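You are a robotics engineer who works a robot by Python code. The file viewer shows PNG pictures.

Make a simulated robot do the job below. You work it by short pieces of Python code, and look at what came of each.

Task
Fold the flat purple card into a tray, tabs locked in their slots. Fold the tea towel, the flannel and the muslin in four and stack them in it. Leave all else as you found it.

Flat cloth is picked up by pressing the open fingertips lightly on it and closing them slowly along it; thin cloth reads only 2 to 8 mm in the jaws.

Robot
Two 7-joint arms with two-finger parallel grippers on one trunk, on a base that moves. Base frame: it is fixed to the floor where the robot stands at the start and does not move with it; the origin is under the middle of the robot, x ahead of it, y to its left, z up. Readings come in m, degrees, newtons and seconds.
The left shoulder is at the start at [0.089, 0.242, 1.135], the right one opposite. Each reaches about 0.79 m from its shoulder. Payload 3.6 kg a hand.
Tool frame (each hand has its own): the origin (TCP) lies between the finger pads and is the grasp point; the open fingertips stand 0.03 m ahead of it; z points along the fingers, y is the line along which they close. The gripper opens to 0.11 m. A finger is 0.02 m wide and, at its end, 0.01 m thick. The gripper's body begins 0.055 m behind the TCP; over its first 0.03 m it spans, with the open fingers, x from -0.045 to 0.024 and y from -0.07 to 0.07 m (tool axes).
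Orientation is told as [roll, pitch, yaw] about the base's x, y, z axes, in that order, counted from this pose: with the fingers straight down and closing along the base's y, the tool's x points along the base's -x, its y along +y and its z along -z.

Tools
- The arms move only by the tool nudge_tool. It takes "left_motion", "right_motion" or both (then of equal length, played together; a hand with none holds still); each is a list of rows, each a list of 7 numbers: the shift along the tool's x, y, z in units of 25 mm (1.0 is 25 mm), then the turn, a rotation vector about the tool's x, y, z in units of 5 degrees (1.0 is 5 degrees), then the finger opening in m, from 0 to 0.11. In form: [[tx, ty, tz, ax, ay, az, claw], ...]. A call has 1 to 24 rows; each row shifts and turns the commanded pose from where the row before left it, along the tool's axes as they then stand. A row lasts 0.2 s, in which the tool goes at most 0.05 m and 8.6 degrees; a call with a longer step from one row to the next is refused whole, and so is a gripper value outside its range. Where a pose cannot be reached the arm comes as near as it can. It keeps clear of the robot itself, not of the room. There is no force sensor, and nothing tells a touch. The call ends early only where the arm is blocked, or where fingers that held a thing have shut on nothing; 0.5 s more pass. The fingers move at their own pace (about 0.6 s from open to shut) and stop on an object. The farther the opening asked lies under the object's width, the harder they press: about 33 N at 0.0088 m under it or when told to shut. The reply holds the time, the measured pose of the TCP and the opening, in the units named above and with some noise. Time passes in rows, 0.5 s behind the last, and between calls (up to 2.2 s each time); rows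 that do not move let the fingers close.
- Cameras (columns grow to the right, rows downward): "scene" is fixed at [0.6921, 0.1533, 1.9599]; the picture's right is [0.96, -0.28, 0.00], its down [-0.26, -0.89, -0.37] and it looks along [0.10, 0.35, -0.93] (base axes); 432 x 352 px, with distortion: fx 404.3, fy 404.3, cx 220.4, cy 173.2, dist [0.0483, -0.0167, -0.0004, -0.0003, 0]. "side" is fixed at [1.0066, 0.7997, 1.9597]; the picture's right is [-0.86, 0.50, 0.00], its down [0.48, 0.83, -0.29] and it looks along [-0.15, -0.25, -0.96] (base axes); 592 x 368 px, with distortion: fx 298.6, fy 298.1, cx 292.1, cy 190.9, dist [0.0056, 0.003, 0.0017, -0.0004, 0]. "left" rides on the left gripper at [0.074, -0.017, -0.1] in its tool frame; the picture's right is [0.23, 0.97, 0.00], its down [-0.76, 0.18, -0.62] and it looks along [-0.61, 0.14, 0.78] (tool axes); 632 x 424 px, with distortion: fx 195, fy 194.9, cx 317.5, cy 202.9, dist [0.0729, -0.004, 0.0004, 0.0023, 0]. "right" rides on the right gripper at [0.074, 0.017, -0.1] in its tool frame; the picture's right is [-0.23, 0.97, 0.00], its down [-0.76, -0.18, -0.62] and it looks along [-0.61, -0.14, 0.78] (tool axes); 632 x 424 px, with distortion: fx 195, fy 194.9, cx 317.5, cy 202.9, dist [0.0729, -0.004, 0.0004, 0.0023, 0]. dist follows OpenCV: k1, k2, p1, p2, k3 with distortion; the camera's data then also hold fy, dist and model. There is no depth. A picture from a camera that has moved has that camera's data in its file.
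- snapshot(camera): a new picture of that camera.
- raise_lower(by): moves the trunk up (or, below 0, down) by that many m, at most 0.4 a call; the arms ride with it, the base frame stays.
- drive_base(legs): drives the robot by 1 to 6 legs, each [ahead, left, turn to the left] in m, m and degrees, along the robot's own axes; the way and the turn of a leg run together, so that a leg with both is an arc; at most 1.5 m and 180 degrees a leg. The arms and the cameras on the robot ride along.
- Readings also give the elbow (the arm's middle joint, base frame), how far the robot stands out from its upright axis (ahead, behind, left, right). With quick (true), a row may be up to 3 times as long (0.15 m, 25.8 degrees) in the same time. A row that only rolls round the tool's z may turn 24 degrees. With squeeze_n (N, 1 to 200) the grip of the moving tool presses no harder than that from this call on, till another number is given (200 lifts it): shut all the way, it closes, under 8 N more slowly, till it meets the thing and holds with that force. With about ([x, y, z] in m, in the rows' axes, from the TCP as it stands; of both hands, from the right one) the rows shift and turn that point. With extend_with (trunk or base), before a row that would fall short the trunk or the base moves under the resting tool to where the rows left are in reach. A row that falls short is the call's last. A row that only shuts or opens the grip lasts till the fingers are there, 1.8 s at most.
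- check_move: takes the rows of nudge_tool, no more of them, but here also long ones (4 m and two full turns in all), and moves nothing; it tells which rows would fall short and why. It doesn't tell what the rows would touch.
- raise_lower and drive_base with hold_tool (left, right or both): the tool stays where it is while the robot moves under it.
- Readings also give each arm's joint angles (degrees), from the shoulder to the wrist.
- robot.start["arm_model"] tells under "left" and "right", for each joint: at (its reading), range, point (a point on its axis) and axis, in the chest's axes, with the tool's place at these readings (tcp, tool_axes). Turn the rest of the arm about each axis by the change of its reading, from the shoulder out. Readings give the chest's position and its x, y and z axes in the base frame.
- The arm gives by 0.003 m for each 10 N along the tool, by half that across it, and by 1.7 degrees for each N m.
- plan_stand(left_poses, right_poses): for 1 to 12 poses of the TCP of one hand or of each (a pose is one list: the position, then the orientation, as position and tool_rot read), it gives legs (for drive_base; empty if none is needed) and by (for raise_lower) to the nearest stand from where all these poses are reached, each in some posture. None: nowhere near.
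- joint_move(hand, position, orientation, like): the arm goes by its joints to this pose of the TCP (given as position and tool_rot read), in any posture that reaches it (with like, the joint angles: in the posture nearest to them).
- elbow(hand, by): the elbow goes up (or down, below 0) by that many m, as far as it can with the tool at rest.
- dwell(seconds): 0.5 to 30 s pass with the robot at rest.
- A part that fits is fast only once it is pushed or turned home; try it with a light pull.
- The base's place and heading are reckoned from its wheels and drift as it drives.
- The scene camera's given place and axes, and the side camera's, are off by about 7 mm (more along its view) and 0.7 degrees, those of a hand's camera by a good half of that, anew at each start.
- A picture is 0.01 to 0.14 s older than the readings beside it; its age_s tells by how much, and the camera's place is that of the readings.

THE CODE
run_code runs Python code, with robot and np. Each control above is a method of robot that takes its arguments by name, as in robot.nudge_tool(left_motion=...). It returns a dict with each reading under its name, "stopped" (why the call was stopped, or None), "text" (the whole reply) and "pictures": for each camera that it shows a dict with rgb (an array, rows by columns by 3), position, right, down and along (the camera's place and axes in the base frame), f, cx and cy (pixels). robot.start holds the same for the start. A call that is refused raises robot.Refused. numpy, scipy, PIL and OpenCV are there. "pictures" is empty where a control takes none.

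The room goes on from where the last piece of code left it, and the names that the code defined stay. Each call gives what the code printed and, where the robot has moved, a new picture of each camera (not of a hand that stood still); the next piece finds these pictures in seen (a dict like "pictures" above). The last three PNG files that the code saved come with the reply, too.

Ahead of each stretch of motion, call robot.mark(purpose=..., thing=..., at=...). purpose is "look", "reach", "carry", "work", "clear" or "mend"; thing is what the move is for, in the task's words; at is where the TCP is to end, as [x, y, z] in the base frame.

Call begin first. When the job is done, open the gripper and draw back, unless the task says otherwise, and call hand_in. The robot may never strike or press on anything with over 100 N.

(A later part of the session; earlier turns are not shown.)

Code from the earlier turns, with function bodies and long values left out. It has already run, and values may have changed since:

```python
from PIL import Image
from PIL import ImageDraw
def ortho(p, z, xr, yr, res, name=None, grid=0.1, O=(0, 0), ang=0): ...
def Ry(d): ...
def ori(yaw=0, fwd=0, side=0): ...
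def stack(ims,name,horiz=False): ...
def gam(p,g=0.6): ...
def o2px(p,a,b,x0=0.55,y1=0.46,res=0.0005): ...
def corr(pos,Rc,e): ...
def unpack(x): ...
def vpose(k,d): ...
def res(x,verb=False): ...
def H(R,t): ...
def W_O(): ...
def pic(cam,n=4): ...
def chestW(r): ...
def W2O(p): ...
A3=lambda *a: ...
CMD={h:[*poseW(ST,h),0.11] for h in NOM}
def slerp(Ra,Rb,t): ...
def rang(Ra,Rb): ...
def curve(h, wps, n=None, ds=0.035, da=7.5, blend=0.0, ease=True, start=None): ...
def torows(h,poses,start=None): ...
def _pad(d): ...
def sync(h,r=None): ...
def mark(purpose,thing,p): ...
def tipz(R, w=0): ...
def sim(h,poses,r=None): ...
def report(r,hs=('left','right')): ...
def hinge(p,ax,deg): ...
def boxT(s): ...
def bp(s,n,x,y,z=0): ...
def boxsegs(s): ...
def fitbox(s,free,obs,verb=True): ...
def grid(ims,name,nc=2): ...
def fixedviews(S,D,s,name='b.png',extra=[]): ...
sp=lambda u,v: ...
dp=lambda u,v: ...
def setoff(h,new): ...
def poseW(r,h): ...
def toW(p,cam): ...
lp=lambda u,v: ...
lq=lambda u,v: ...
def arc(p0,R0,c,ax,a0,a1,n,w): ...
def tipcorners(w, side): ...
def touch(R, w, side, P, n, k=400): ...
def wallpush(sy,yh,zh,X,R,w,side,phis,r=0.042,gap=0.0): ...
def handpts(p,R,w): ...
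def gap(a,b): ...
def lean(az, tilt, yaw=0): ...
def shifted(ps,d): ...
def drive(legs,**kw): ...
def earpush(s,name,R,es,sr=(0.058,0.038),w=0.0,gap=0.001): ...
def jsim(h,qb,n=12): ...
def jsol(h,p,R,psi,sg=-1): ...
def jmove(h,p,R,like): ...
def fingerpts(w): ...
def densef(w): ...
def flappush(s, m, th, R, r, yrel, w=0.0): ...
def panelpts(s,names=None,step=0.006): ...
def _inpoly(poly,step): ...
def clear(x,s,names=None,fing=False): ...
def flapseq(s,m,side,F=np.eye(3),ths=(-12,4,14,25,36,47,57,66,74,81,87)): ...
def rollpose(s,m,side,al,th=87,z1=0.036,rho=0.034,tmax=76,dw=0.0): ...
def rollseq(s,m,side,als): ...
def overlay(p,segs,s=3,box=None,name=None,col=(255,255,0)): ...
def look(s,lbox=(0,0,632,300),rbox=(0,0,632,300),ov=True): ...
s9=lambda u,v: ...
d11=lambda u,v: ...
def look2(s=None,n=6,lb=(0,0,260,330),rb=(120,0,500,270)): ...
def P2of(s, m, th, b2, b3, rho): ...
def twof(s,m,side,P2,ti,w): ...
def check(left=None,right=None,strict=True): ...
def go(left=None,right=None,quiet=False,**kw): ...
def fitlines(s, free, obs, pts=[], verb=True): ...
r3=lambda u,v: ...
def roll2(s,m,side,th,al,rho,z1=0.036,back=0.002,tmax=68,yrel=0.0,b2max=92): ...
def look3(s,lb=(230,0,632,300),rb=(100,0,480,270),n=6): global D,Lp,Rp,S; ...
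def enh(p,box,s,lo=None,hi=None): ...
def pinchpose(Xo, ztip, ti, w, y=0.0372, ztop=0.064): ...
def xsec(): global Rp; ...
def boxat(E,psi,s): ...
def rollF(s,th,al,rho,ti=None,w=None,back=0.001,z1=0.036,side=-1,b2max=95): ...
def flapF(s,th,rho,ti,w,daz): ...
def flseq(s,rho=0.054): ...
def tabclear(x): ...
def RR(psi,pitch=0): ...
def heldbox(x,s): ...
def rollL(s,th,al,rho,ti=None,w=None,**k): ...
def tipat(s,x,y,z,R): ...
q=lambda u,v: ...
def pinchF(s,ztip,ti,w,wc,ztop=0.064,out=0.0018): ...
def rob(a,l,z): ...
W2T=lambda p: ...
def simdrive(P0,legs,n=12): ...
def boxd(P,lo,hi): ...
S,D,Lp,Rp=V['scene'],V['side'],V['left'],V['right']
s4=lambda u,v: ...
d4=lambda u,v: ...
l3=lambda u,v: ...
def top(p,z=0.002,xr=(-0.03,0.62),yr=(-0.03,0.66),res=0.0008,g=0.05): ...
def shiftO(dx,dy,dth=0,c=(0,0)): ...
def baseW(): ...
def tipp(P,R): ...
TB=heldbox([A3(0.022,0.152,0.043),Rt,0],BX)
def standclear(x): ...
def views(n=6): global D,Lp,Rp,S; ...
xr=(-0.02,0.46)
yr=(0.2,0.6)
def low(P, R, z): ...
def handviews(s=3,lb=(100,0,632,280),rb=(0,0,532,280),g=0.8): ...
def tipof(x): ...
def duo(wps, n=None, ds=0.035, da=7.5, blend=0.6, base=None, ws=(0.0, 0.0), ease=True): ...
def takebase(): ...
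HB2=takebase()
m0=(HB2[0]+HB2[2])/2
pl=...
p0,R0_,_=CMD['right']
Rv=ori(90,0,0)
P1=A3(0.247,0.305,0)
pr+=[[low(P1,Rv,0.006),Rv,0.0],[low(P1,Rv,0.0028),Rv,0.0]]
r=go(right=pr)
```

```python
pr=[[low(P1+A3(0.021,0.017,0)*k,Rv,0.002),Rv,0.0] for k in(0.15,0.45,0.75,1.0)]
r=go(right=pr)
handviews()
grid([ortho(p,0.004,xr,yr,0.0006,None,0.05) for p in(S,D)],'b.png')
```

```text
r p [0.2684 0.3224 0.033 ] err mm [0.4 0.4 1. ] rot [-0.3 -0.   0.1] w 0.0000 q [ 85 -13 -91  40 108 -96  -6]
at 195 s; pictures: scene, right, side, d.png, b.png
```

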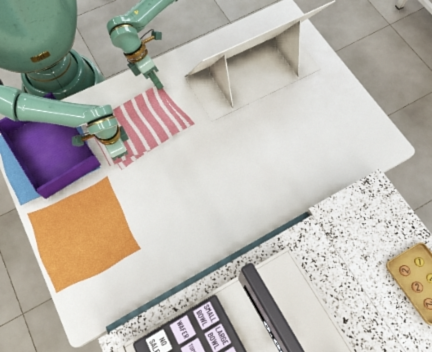

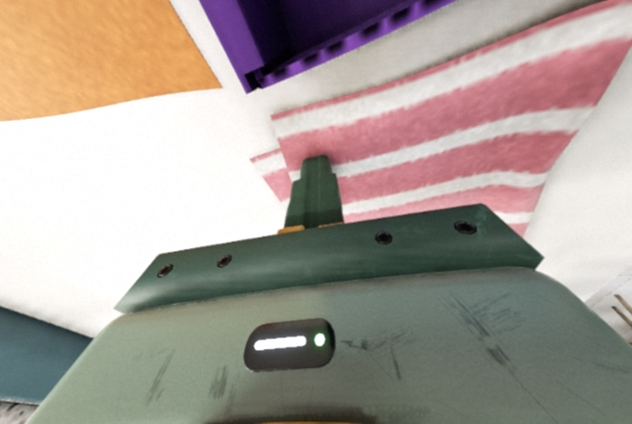

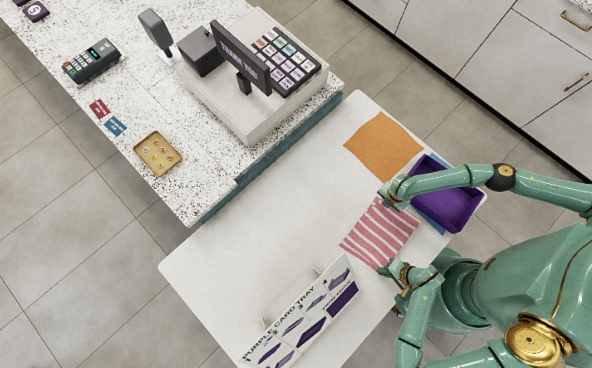

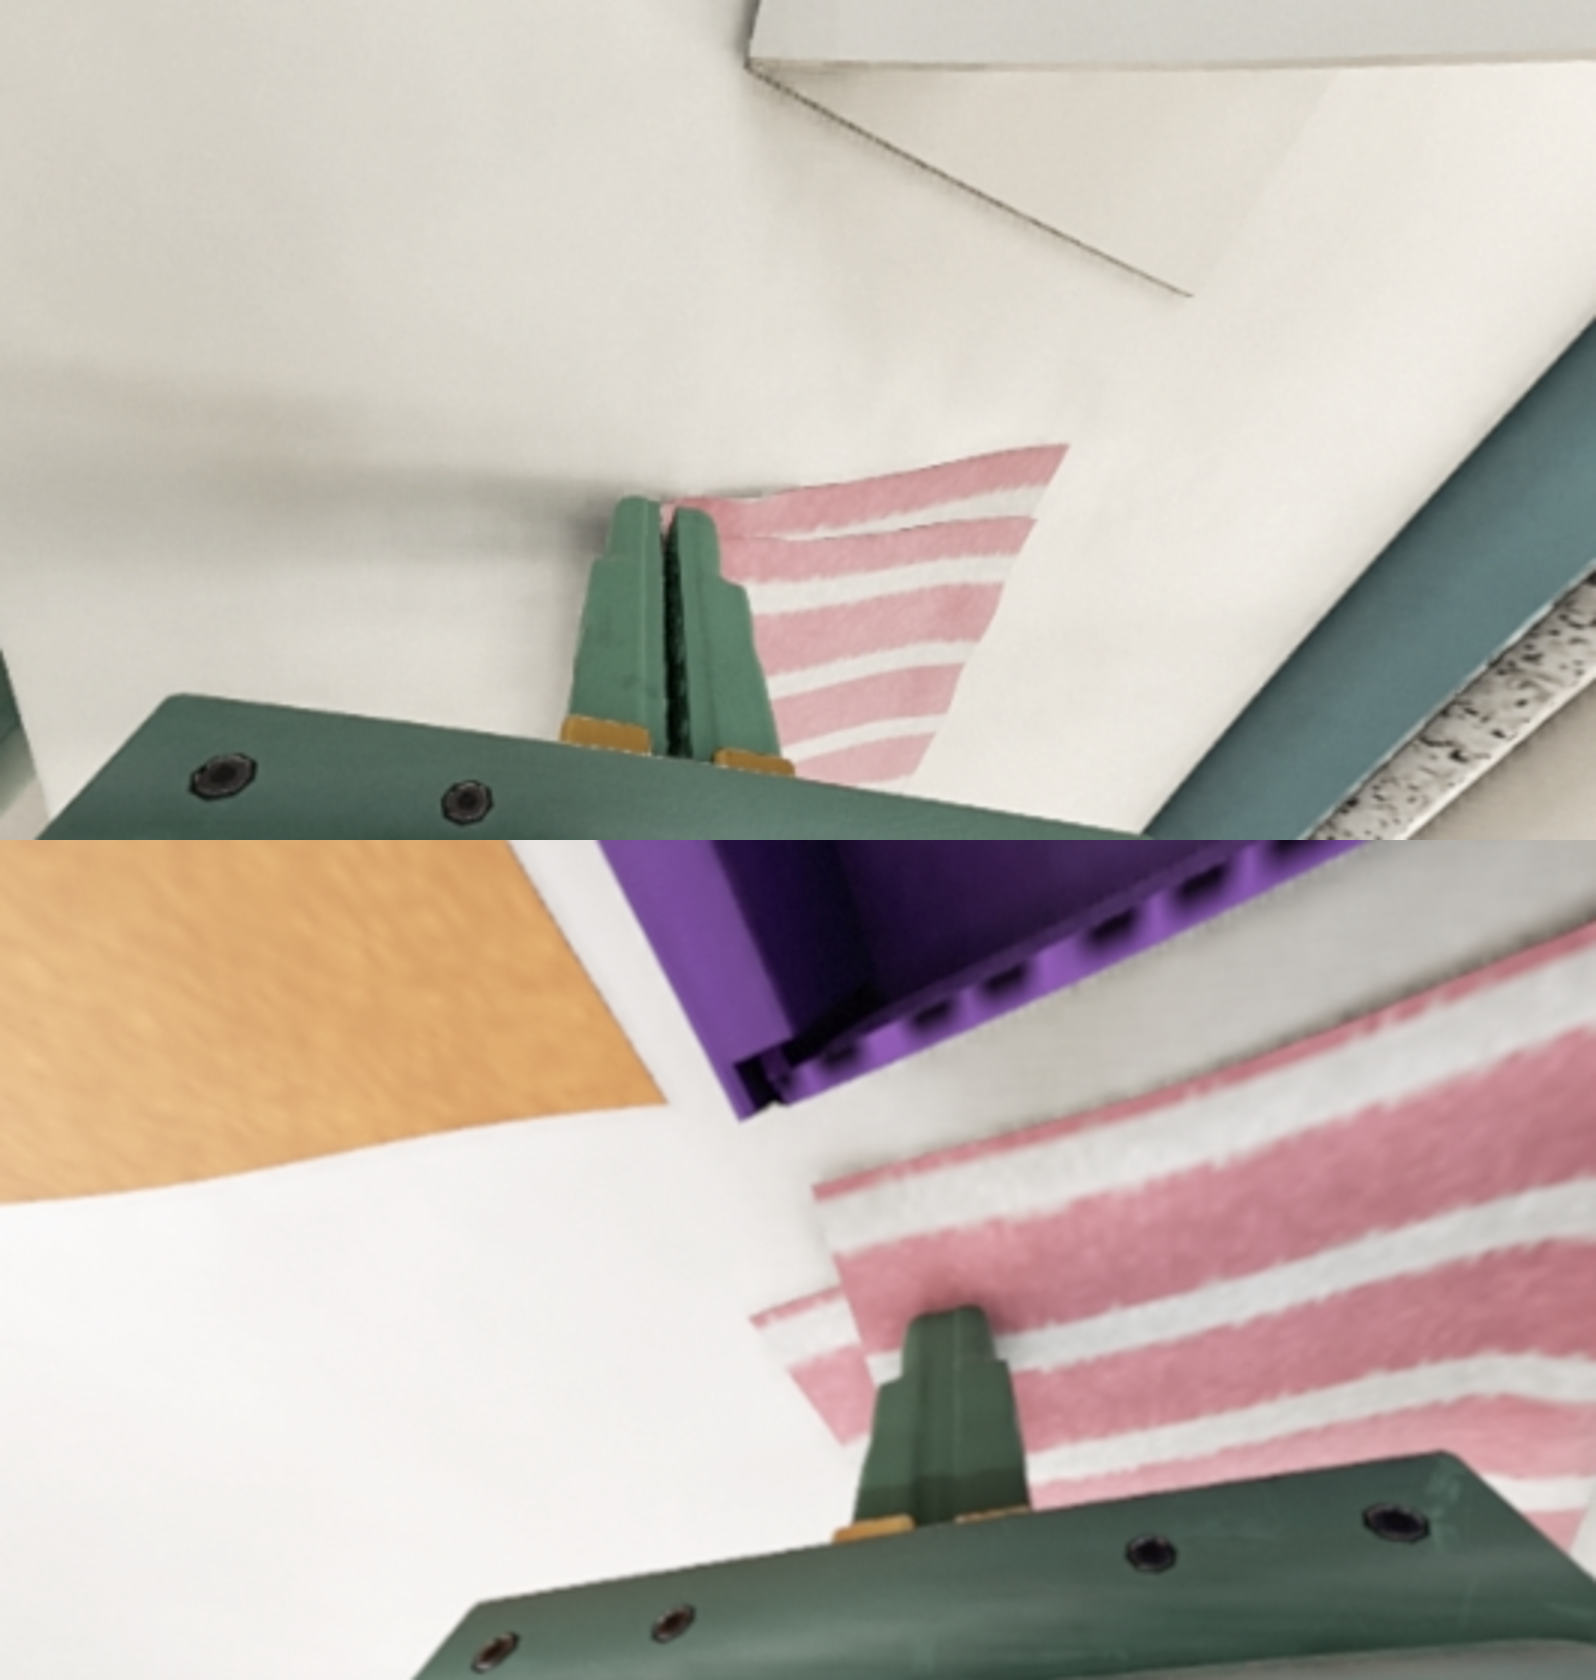

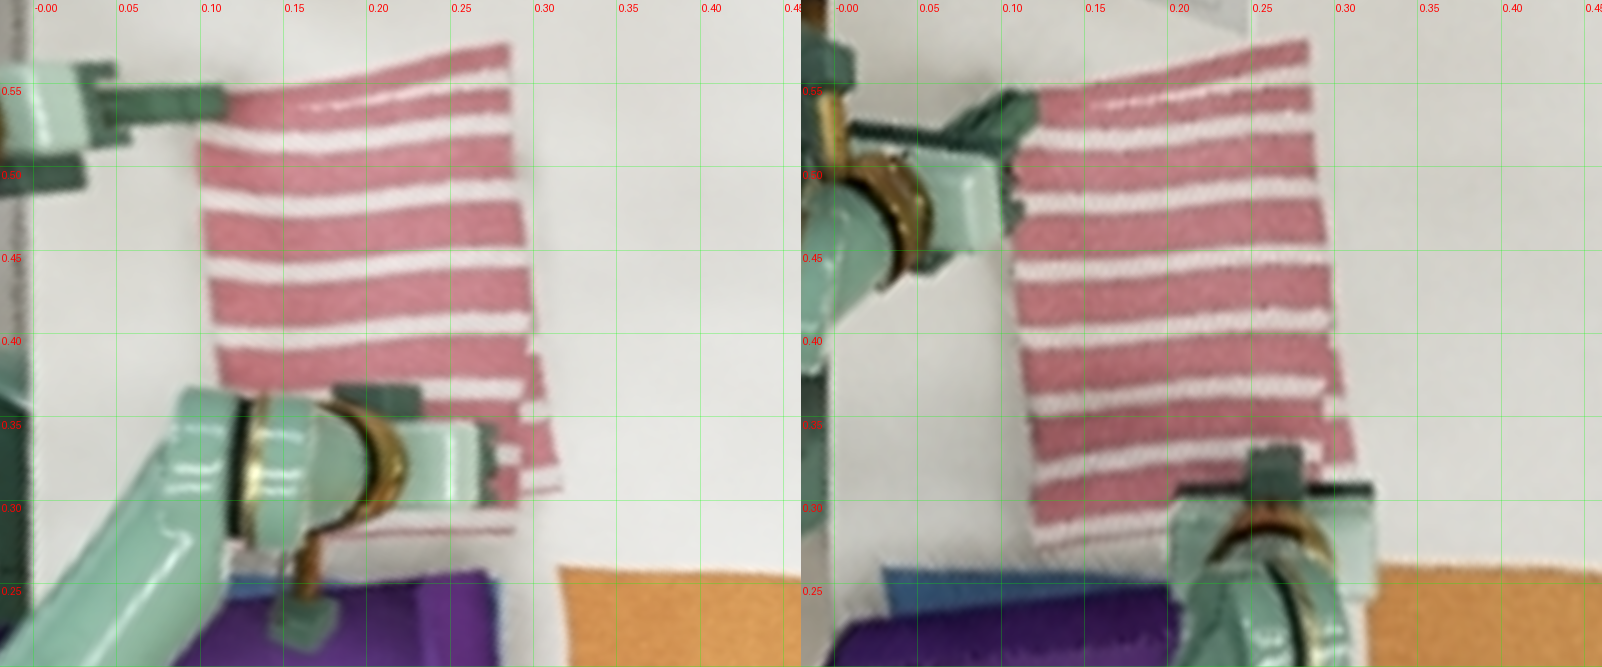

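```python
Rv2=ori(90,12,0);P1=A3(0.282,0.283,0);dl=A3(0.031,0.022,0)
p0=CMD['right'][0]
pr=[[p0+A3(0,-0.004,0.012),ori(90,4,0),0.0],[low(P1+A3(-0.003,0.008,0),ori(90,10,0),0.014),ori(90,10,0),0.0],[low(P1,Rv2,0.005),Rv2,0.0],[low(P1,Rv2,0.0008),Rv2,0.0]]
pr+=[[low(P1+dl*k,Rv2,0.0008+0.0006*k),Rv2,0.0] for k in(0.12,0.4,0.7,1.0)]
TB.update(yaw=6,y=0.149,x=0.148);print([clear(x,TB,fing=True)[0] for x in pr]);check(right=pr)
mark('work','tea towel: true the top layer',pr[-1][0])
r=go(right=pr)
handviews()
grid([ortho(p,0.004,xr,yr,0.0006,None,0.05) for p in(S,D)],'b.png')
```

```text
[0.049, 0.027, 0.014, 0.012, 0.014, 0.019, 0.023, 0.028]
check 8 every row is in reach
 r p [0.3076 0.3053 0.0332] err mm [0.8 0.3 0.8] rot [-0.4  0.2  0.1] w 0.0000 q [ 85  -9 -93  45  95 -87  -6]
at 197 s; pictures: scene, right, side, d.png, b.png
```

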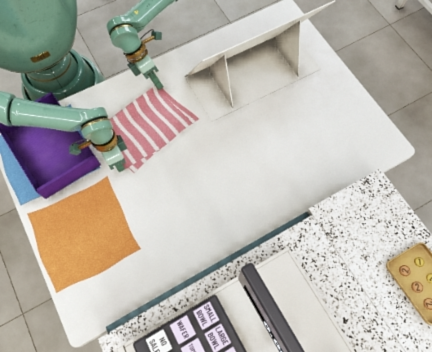

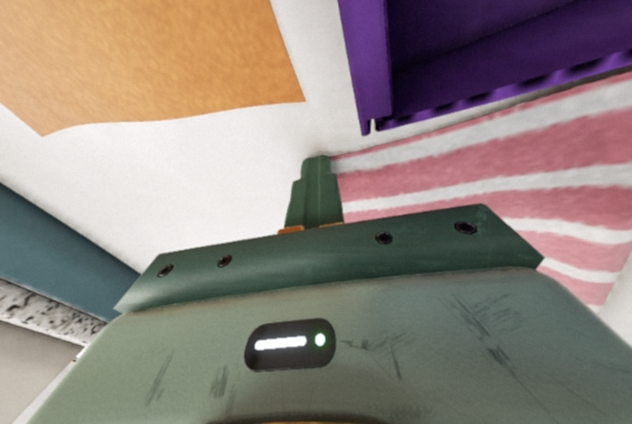

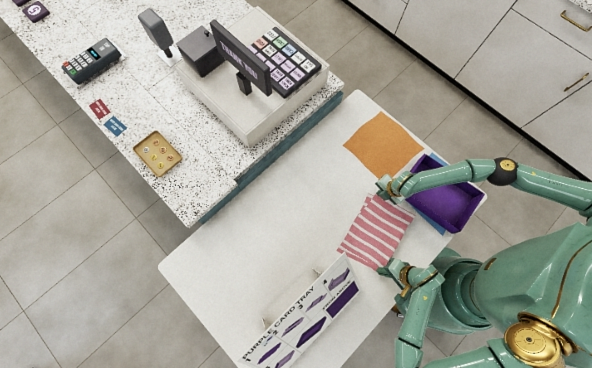

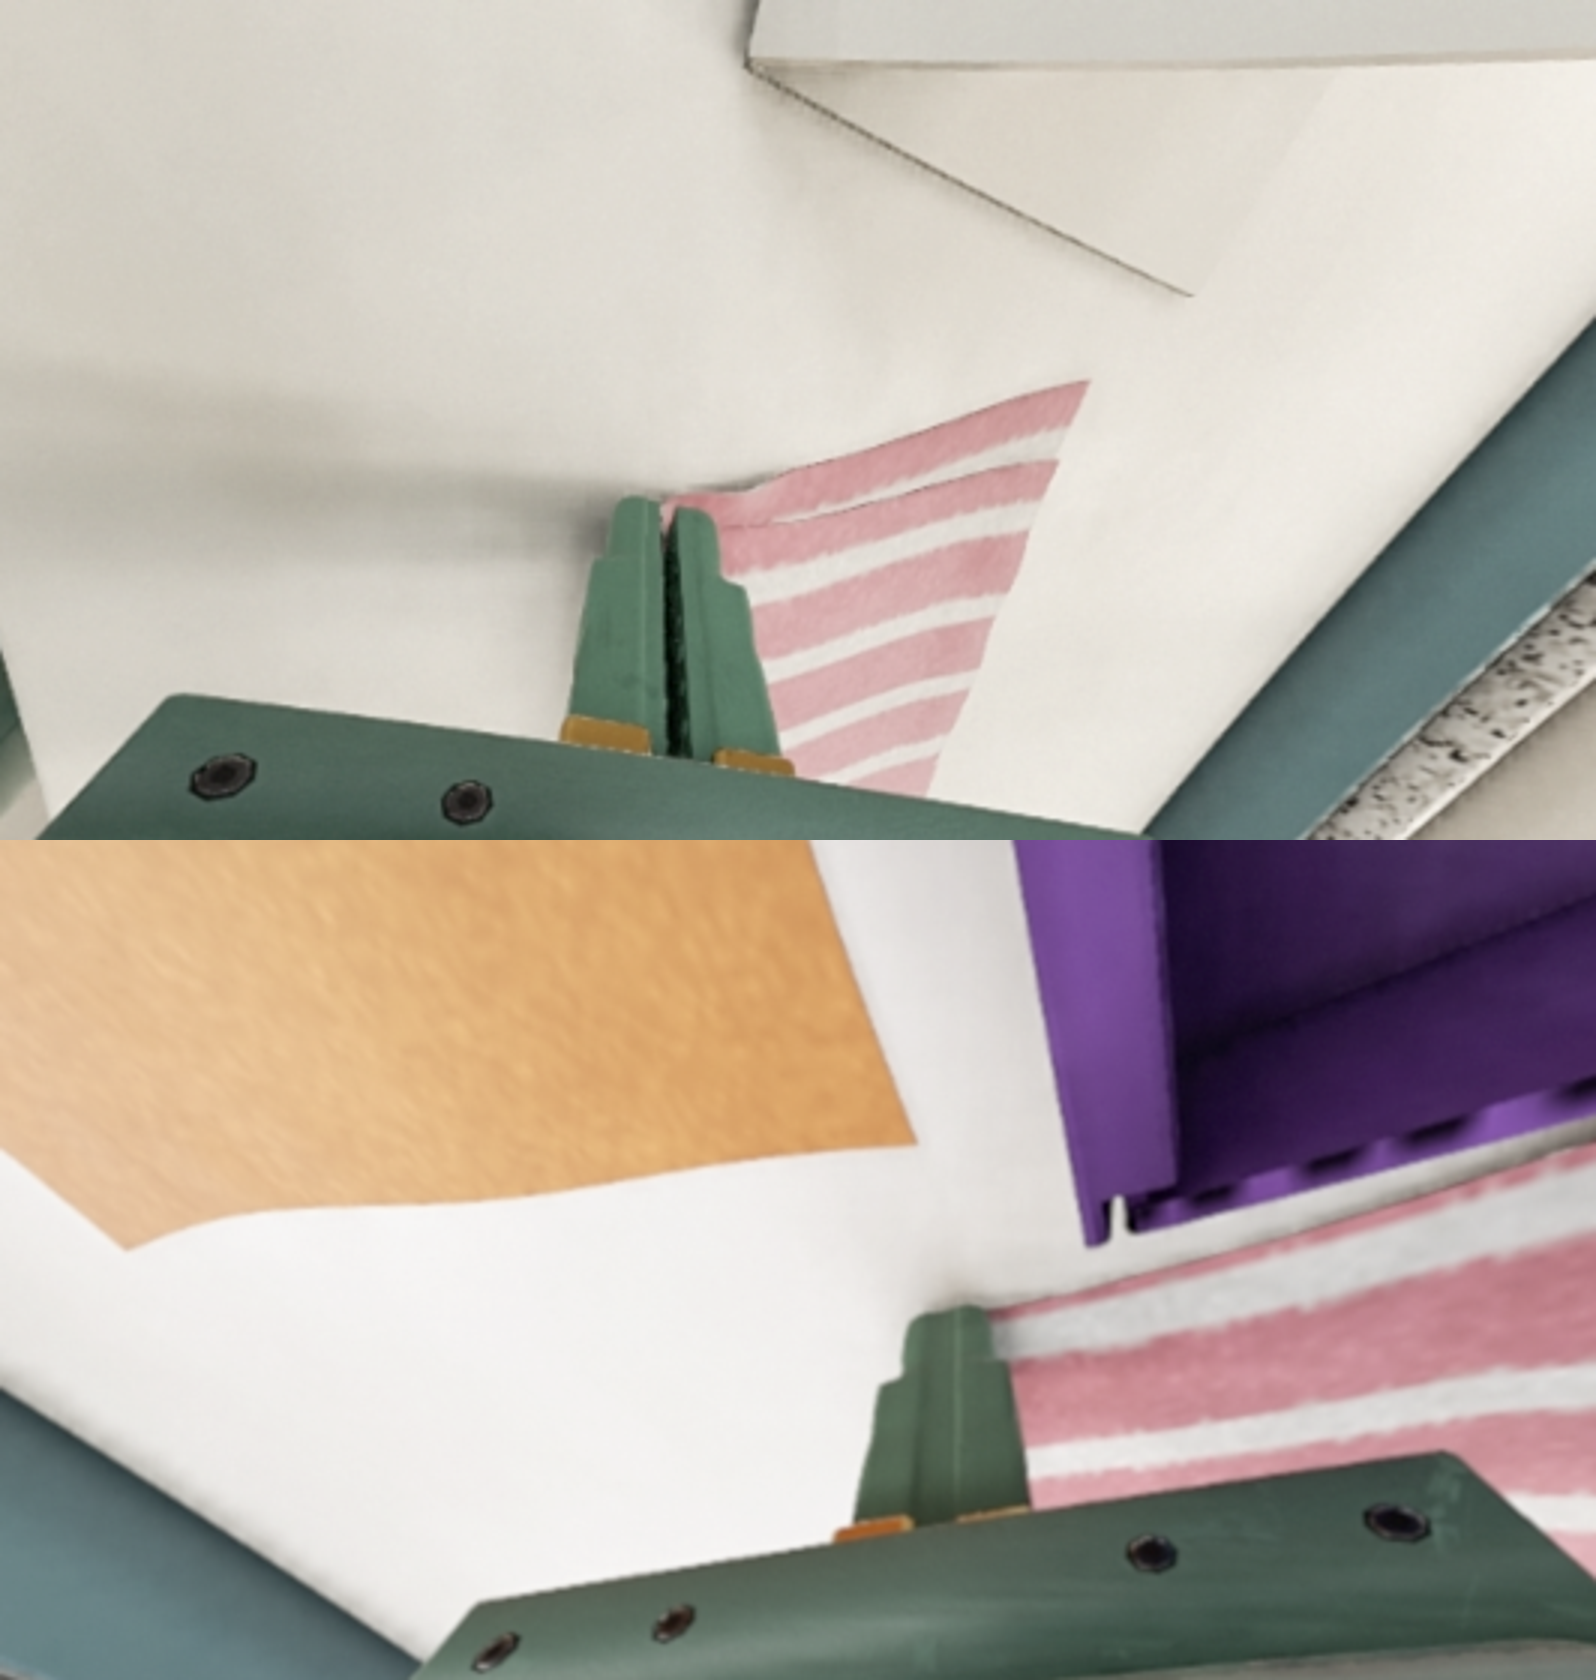

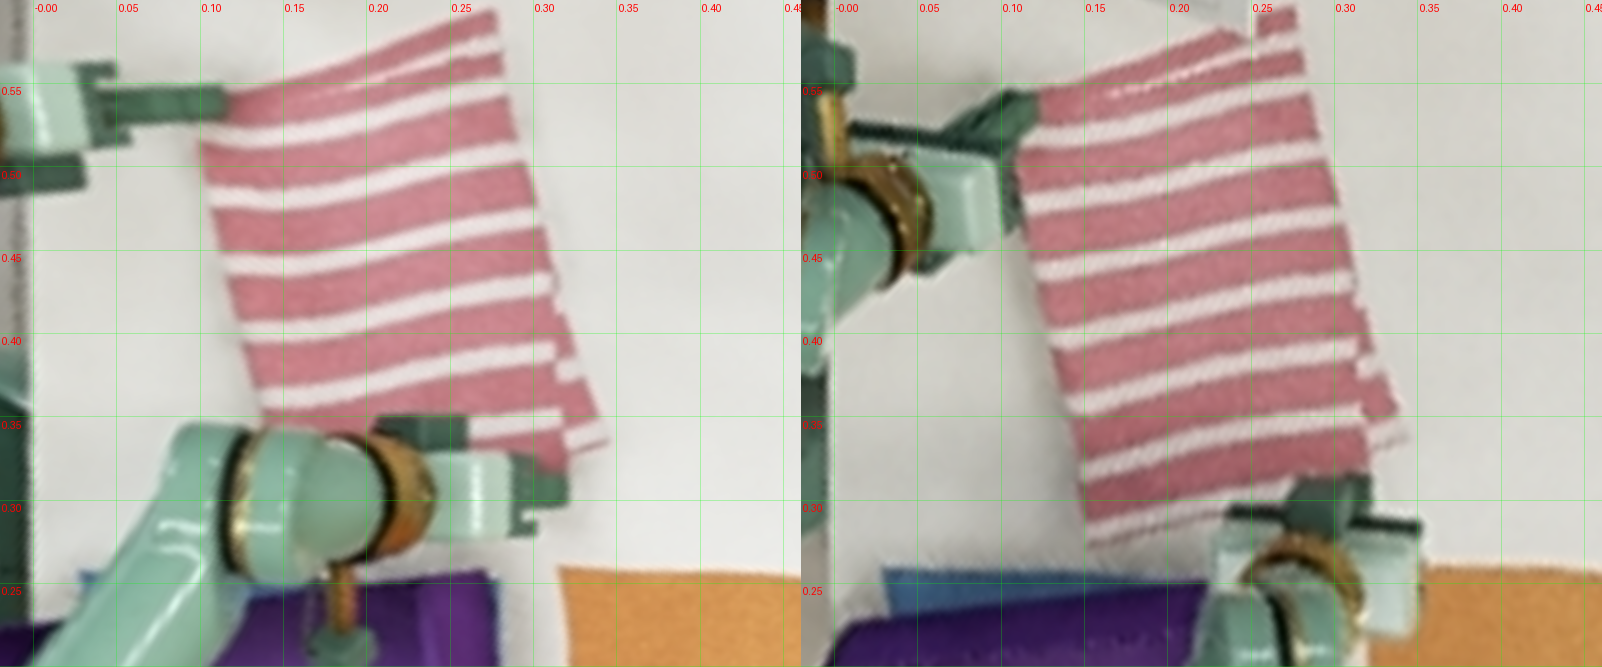

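```python
p0,R0_,_=CMD['left'];Rc=ori(-40,0,0);PC=A3(0.323,0.317,0)
pl=[[p0+A3(0,0,0.001),R0_,0.022]]
pl+=curve('left',[(p0-R0_[:,2]*0.038+A3(0,-0.004,0.004),R0_,0.022),(A3(0.17,0.47,0.09),ori(-70,8,6),0.03),(low(PC,Rc,0.03),Rc,0.042)],ds=0.036,blend=0.6,start=pl[0])
p1=CMD['right'][0]
pr=curve('right',[(p1+A3(-0.006,0,0.03),Rv2,0.0),(A3(0.19,0.295,0.125),ori(60,8,0),0.03),(A3(0.07,0.28,0.125),ori(20,8,0),0.05)],n=len(pl),blend=0.6)
print([clear(x,TB,fing=True)[0] for x in pr],[standclear(x) for x in pl],[round(gap(a,b),3) for a,b in zip(pl,pr)]);check(left=pl,right=pr)
mark('reach','tea towel: its two far right corners',pl[-1][0])
r=go(left=pl,right=pr)
views()
xr2=(0.25,0.40);yr2=(0.25,0.40)
stack([ortho(Lp,0.002,xr2,yr2,0.0002,None,0.01),ortho(S,0.003,xr,yr,0.0006,None,0.05)],'b.png',True)
overlay(gam(Lp,0.8),[],3,(100,0,632,280),'d.png')
```

```text
[0.036, 0.04, 0.036, 0.032, 0.032, 0.036, 0.038, 0.036, 0.034, 0.032, 0.031, 0.03, 0.029] [np.float64(0.082), np.float64(0.088), np.float64(0.1), np.float64(0.105), np.float64(0.09), np.float64(0.083), np.float64(0.092), np.float64(0.111), np.float64(0.134), np.float64(0.16), np.float64(0.186), np.float64(0.214), np.float64(0.229)] [np.float64(0.193), np.float64(0.184), np.float64(0.161), np.float64(0.121), np.float64(0.091), np.float64(0.065), np.float64(0.048), np.float64(0.033), np.float64(0.049), np.float64(0.073), np.float64(0.099), np.float64(0.119), np.float64(0.134)]
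check 13 every row is in reach
 l p [0.324  0.3173 0.0589] err mm [ 1.   0.3 -1.1] rot [-0.   0.   0.1] w 0.0414 q [  79    1  -62   45   94 -114   35]
 r p [0.071  0.2805 0.1246] err mm [ 1.   0.5 -0.4] rot [-0.2 -0.1 -0.1] w 0.0510 q [ 110    5 -106  115  111  -89  118]
at 200 s; pictures: scene, right, left, side, b.png, d.png
```

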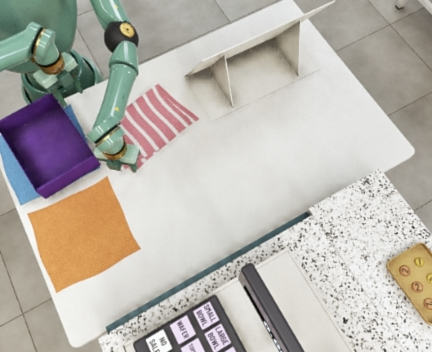

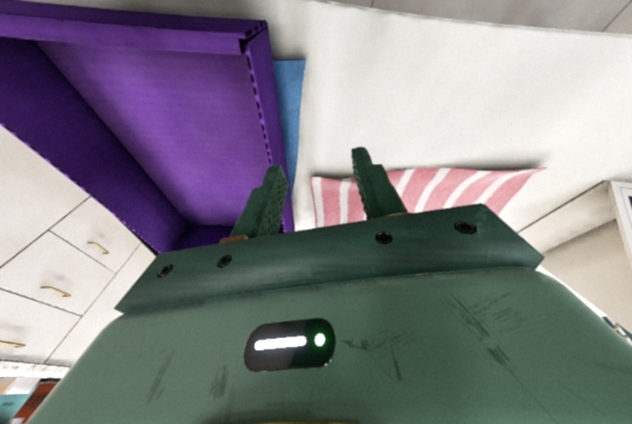

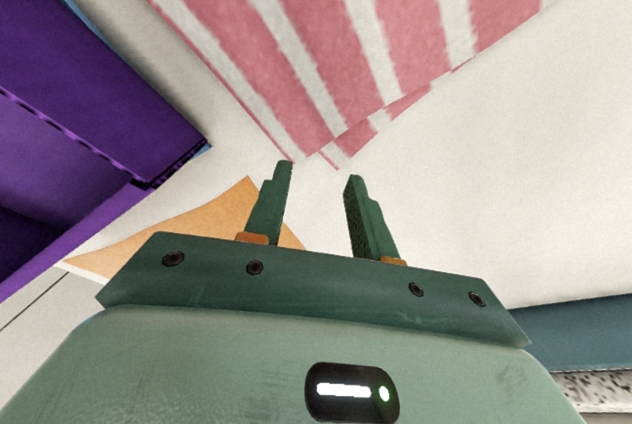

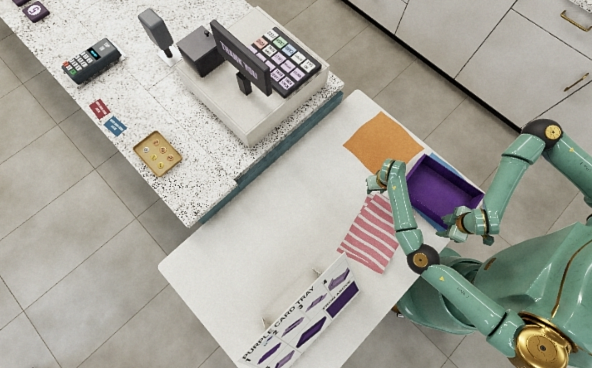

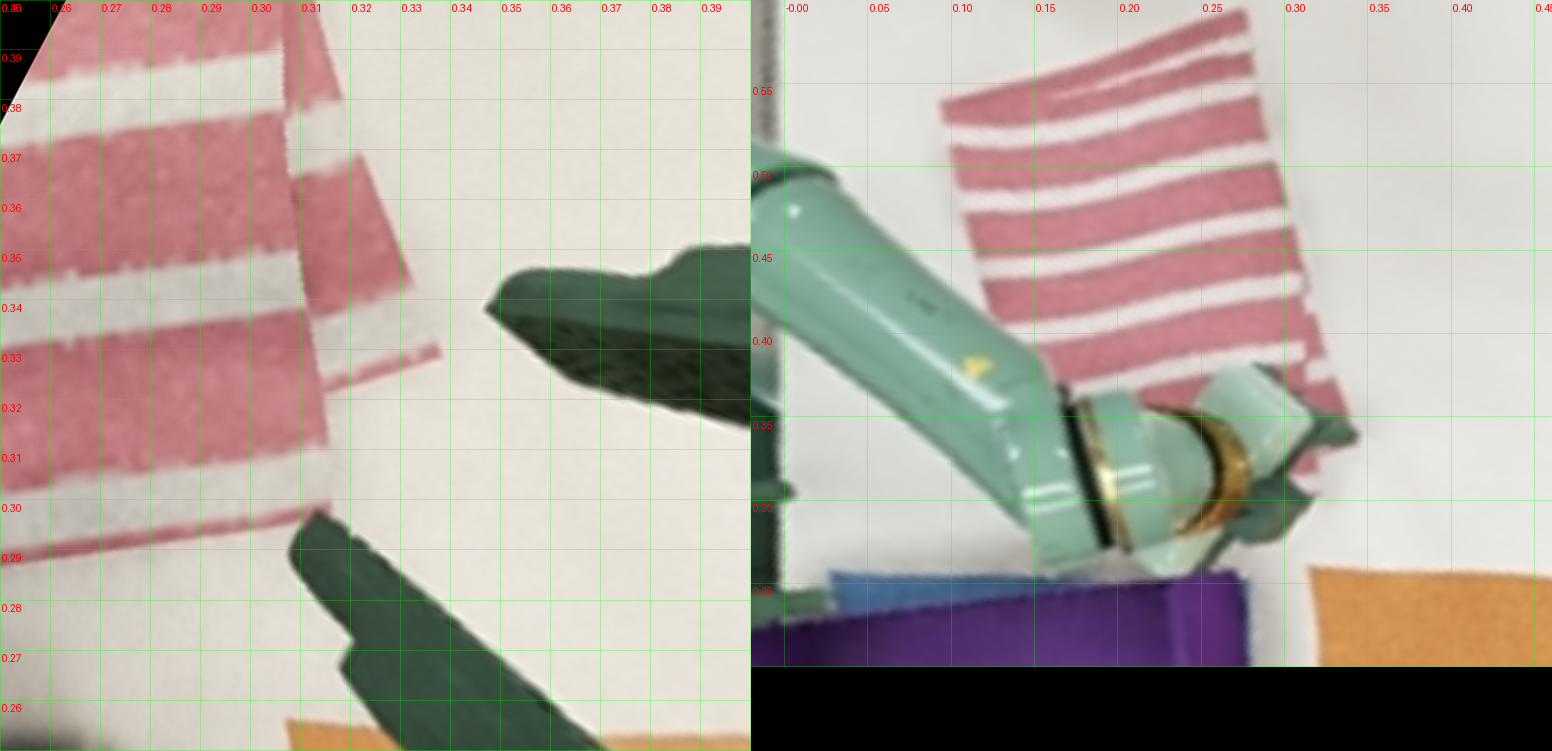

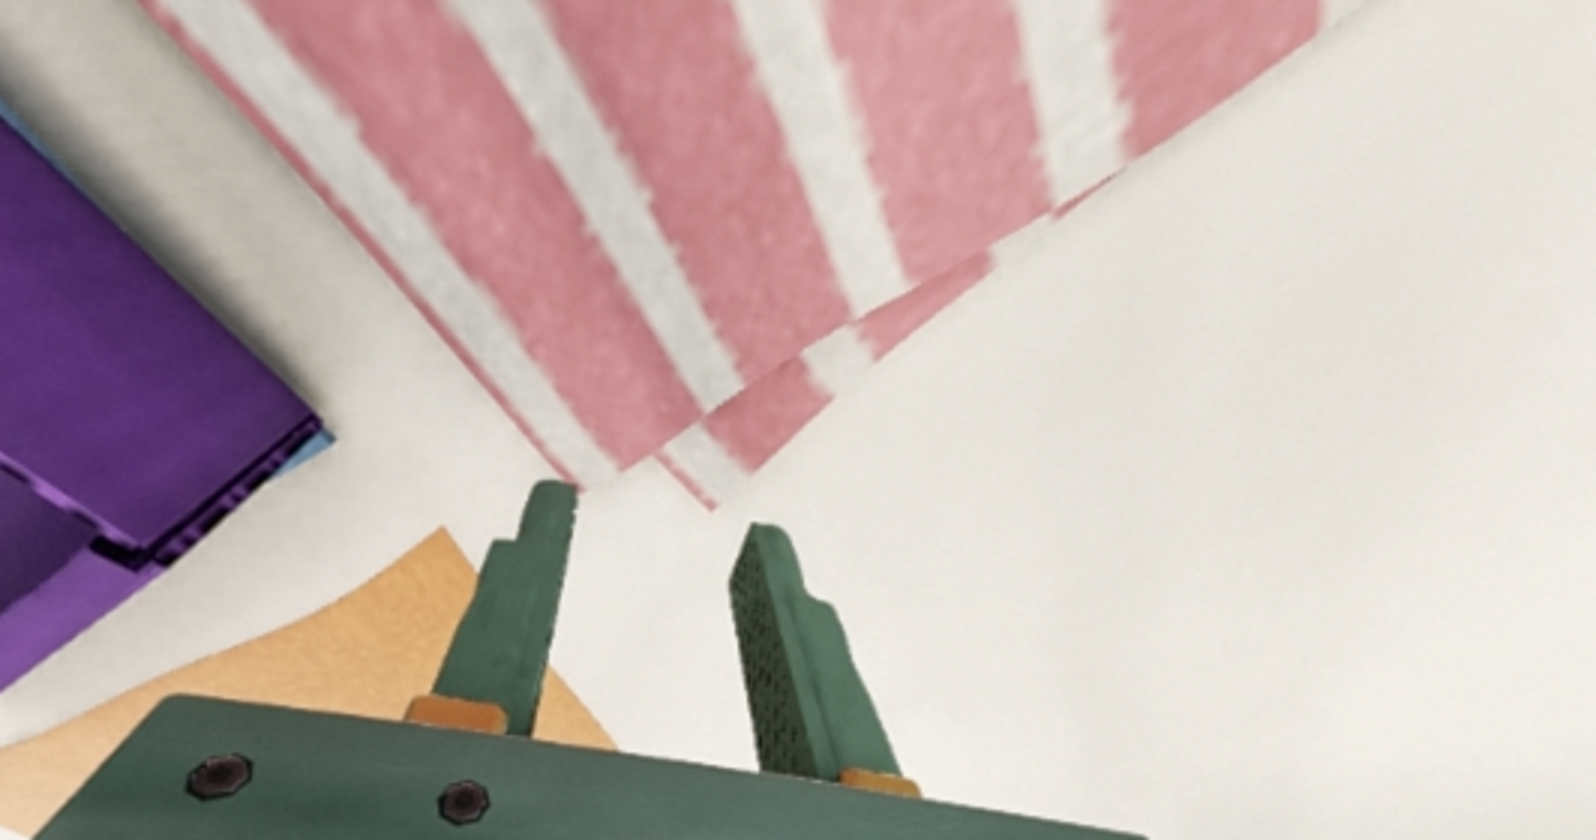

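```python
import inspect
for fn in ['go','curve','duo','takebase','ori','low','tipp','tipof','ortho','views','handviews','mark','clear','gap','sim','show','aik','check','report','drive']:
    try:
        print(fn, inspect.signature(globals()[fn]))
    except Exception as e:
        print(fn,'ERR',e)
views()
print(CMD)
```

```text
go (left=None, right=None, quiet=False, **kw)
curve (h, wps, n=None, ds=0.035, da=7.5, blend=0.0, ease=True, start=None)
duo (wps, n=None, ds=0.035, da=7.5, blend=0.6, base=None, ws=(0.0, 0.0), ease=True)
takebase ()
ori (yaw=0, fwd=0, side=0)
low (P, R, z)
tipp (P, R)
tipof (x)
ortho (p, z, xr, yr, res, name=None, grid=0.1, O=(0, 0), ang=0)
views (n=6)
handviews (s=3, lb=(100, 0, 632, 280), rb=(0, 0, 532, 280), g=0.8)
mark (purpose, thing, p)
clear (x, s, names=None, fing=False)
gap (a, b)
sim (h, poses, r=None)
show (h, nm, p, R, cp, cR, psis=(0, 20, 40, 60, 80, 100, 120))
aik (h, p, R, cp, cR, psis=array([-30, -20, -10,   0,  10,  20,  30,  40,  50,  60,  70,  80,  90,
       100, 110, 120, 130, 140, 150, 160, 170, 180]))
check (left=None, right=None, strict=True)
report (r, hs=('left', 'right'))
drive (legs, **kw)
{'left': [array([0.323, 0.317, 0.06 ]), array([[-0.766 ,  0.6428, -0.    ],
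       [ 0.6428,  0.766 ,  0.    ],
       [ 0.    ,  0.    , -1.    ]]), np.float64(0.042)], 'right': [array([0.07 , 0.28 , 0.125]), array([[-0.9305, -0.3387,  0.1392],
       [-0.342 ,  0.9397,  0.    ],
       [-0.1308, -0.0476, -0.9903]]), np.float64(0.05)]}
at 200 s; pictures: none, as the robot has not moved
```

```python
views()
a=ortho(gam(S,0.8),0.003,(-0.05,0.65),(-0.08,0.70),0.001,None,0.1)
b=ortho(gam(D,0.8),0.003,(-0.05,0.65),(-0.08,0.70),0.001,None,0.1)
im=Image.new('RGB',(a.width*2,a.height));im.paste(a,(0,0));im.paste(b,(a.width,0));im.save('a.png')
c=ortho(gam(Lp,0.8),0.003,(0.10,0.45),(0.20,0.62),0.0005,'b.png',0.05)
handviews(2,(0,0,632,424),(0,0,632,424))
```

```text
at 200 s; pictures: a.png, b.png, d.png
```

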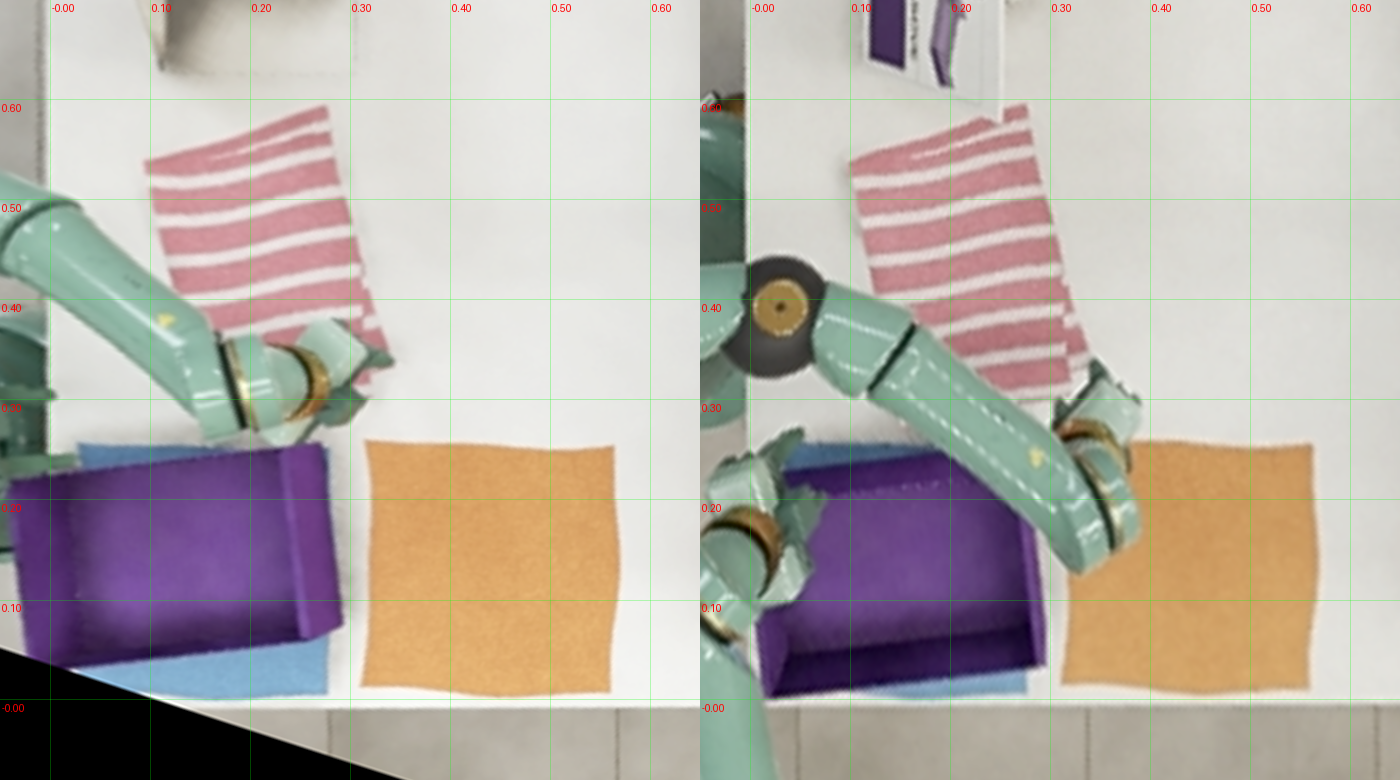

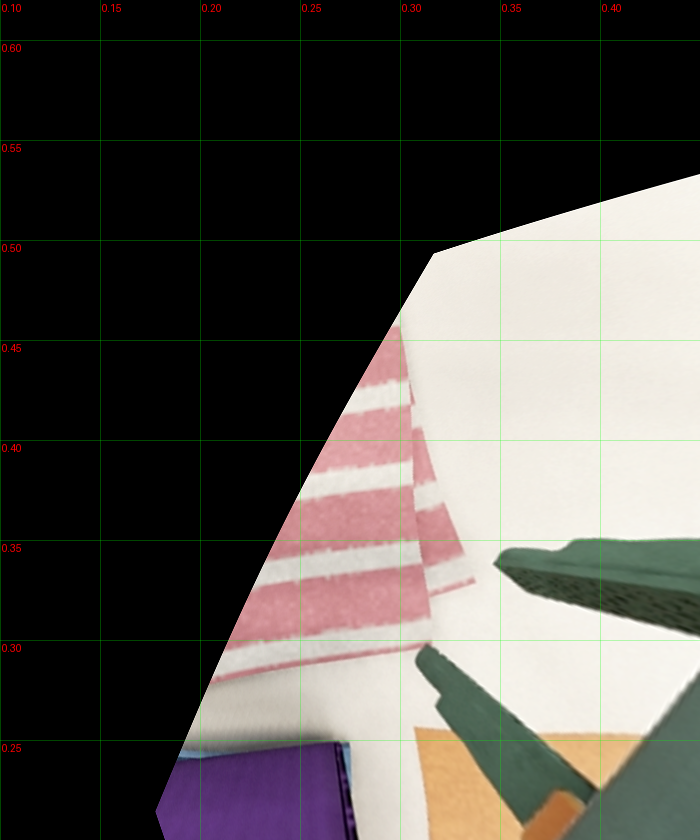

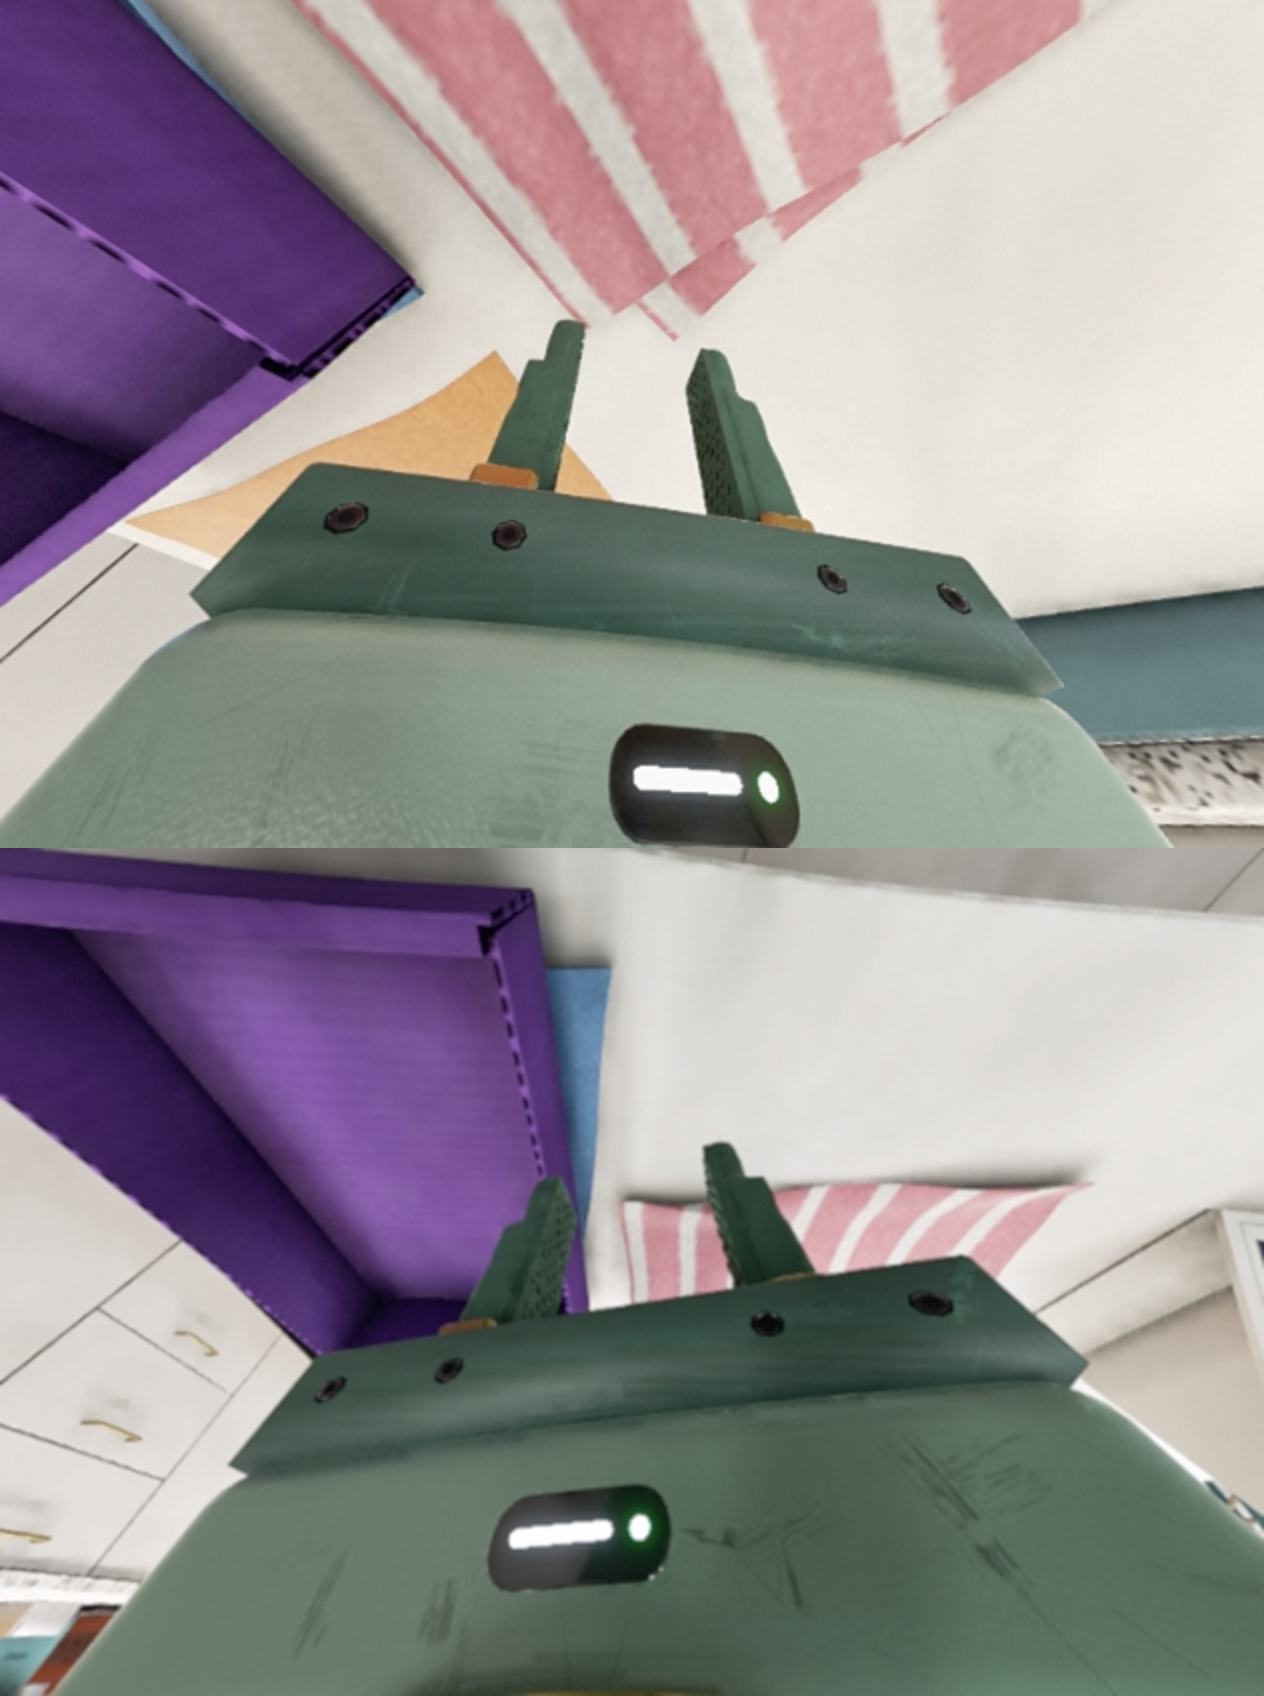

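```python
Rc2=ori(-36)
P0=A3(0.318,0.3185,0)
mark('reach','tea towel',low(P0,Rc2,0.003))
L=curve('left',[(low(P0,Rc2,0.009),Rc2,0.044)],n=3)
go(left=L)
views()
def tipsegs(x):
    p,R,w=x;sg=[]
    for s in(-1,1):
        c=[p+R@A3(a,s*(w/2+b),0.03) for a,b in[(-.01,0),(.01,0),(.01,.009),(-.01,.009)]]
        sg+=[(c[i],c[(i+1)%4]) for i in range(4)]
    return sg
I=ortho(gam(Lp,0.8),0.002,(0.26,0.38),(0.26,0.38),0.00015,None,0.01)
d=ImageDraw.Draw(I)
for a,b in tipsegs(CMD['left']):
    d.line([((a[0]-0.26)/0.00015,(0.38-a[1])/0.00015),((b[0]-0.26)/0.00015,(0.38-b[1])/0.00015)],fill=(0,0,255))
I.save('a.png')
```

```text
 l p [0.3186 0.3178 0.039 ] err mm [ 0.6 -0.7 -0. ] rot [-0.   0.3  0. ] w 0.0444 q [  77    1  -63   46   92 -111   38]
at 202 s; pictures: scene, left, side, a.png
```

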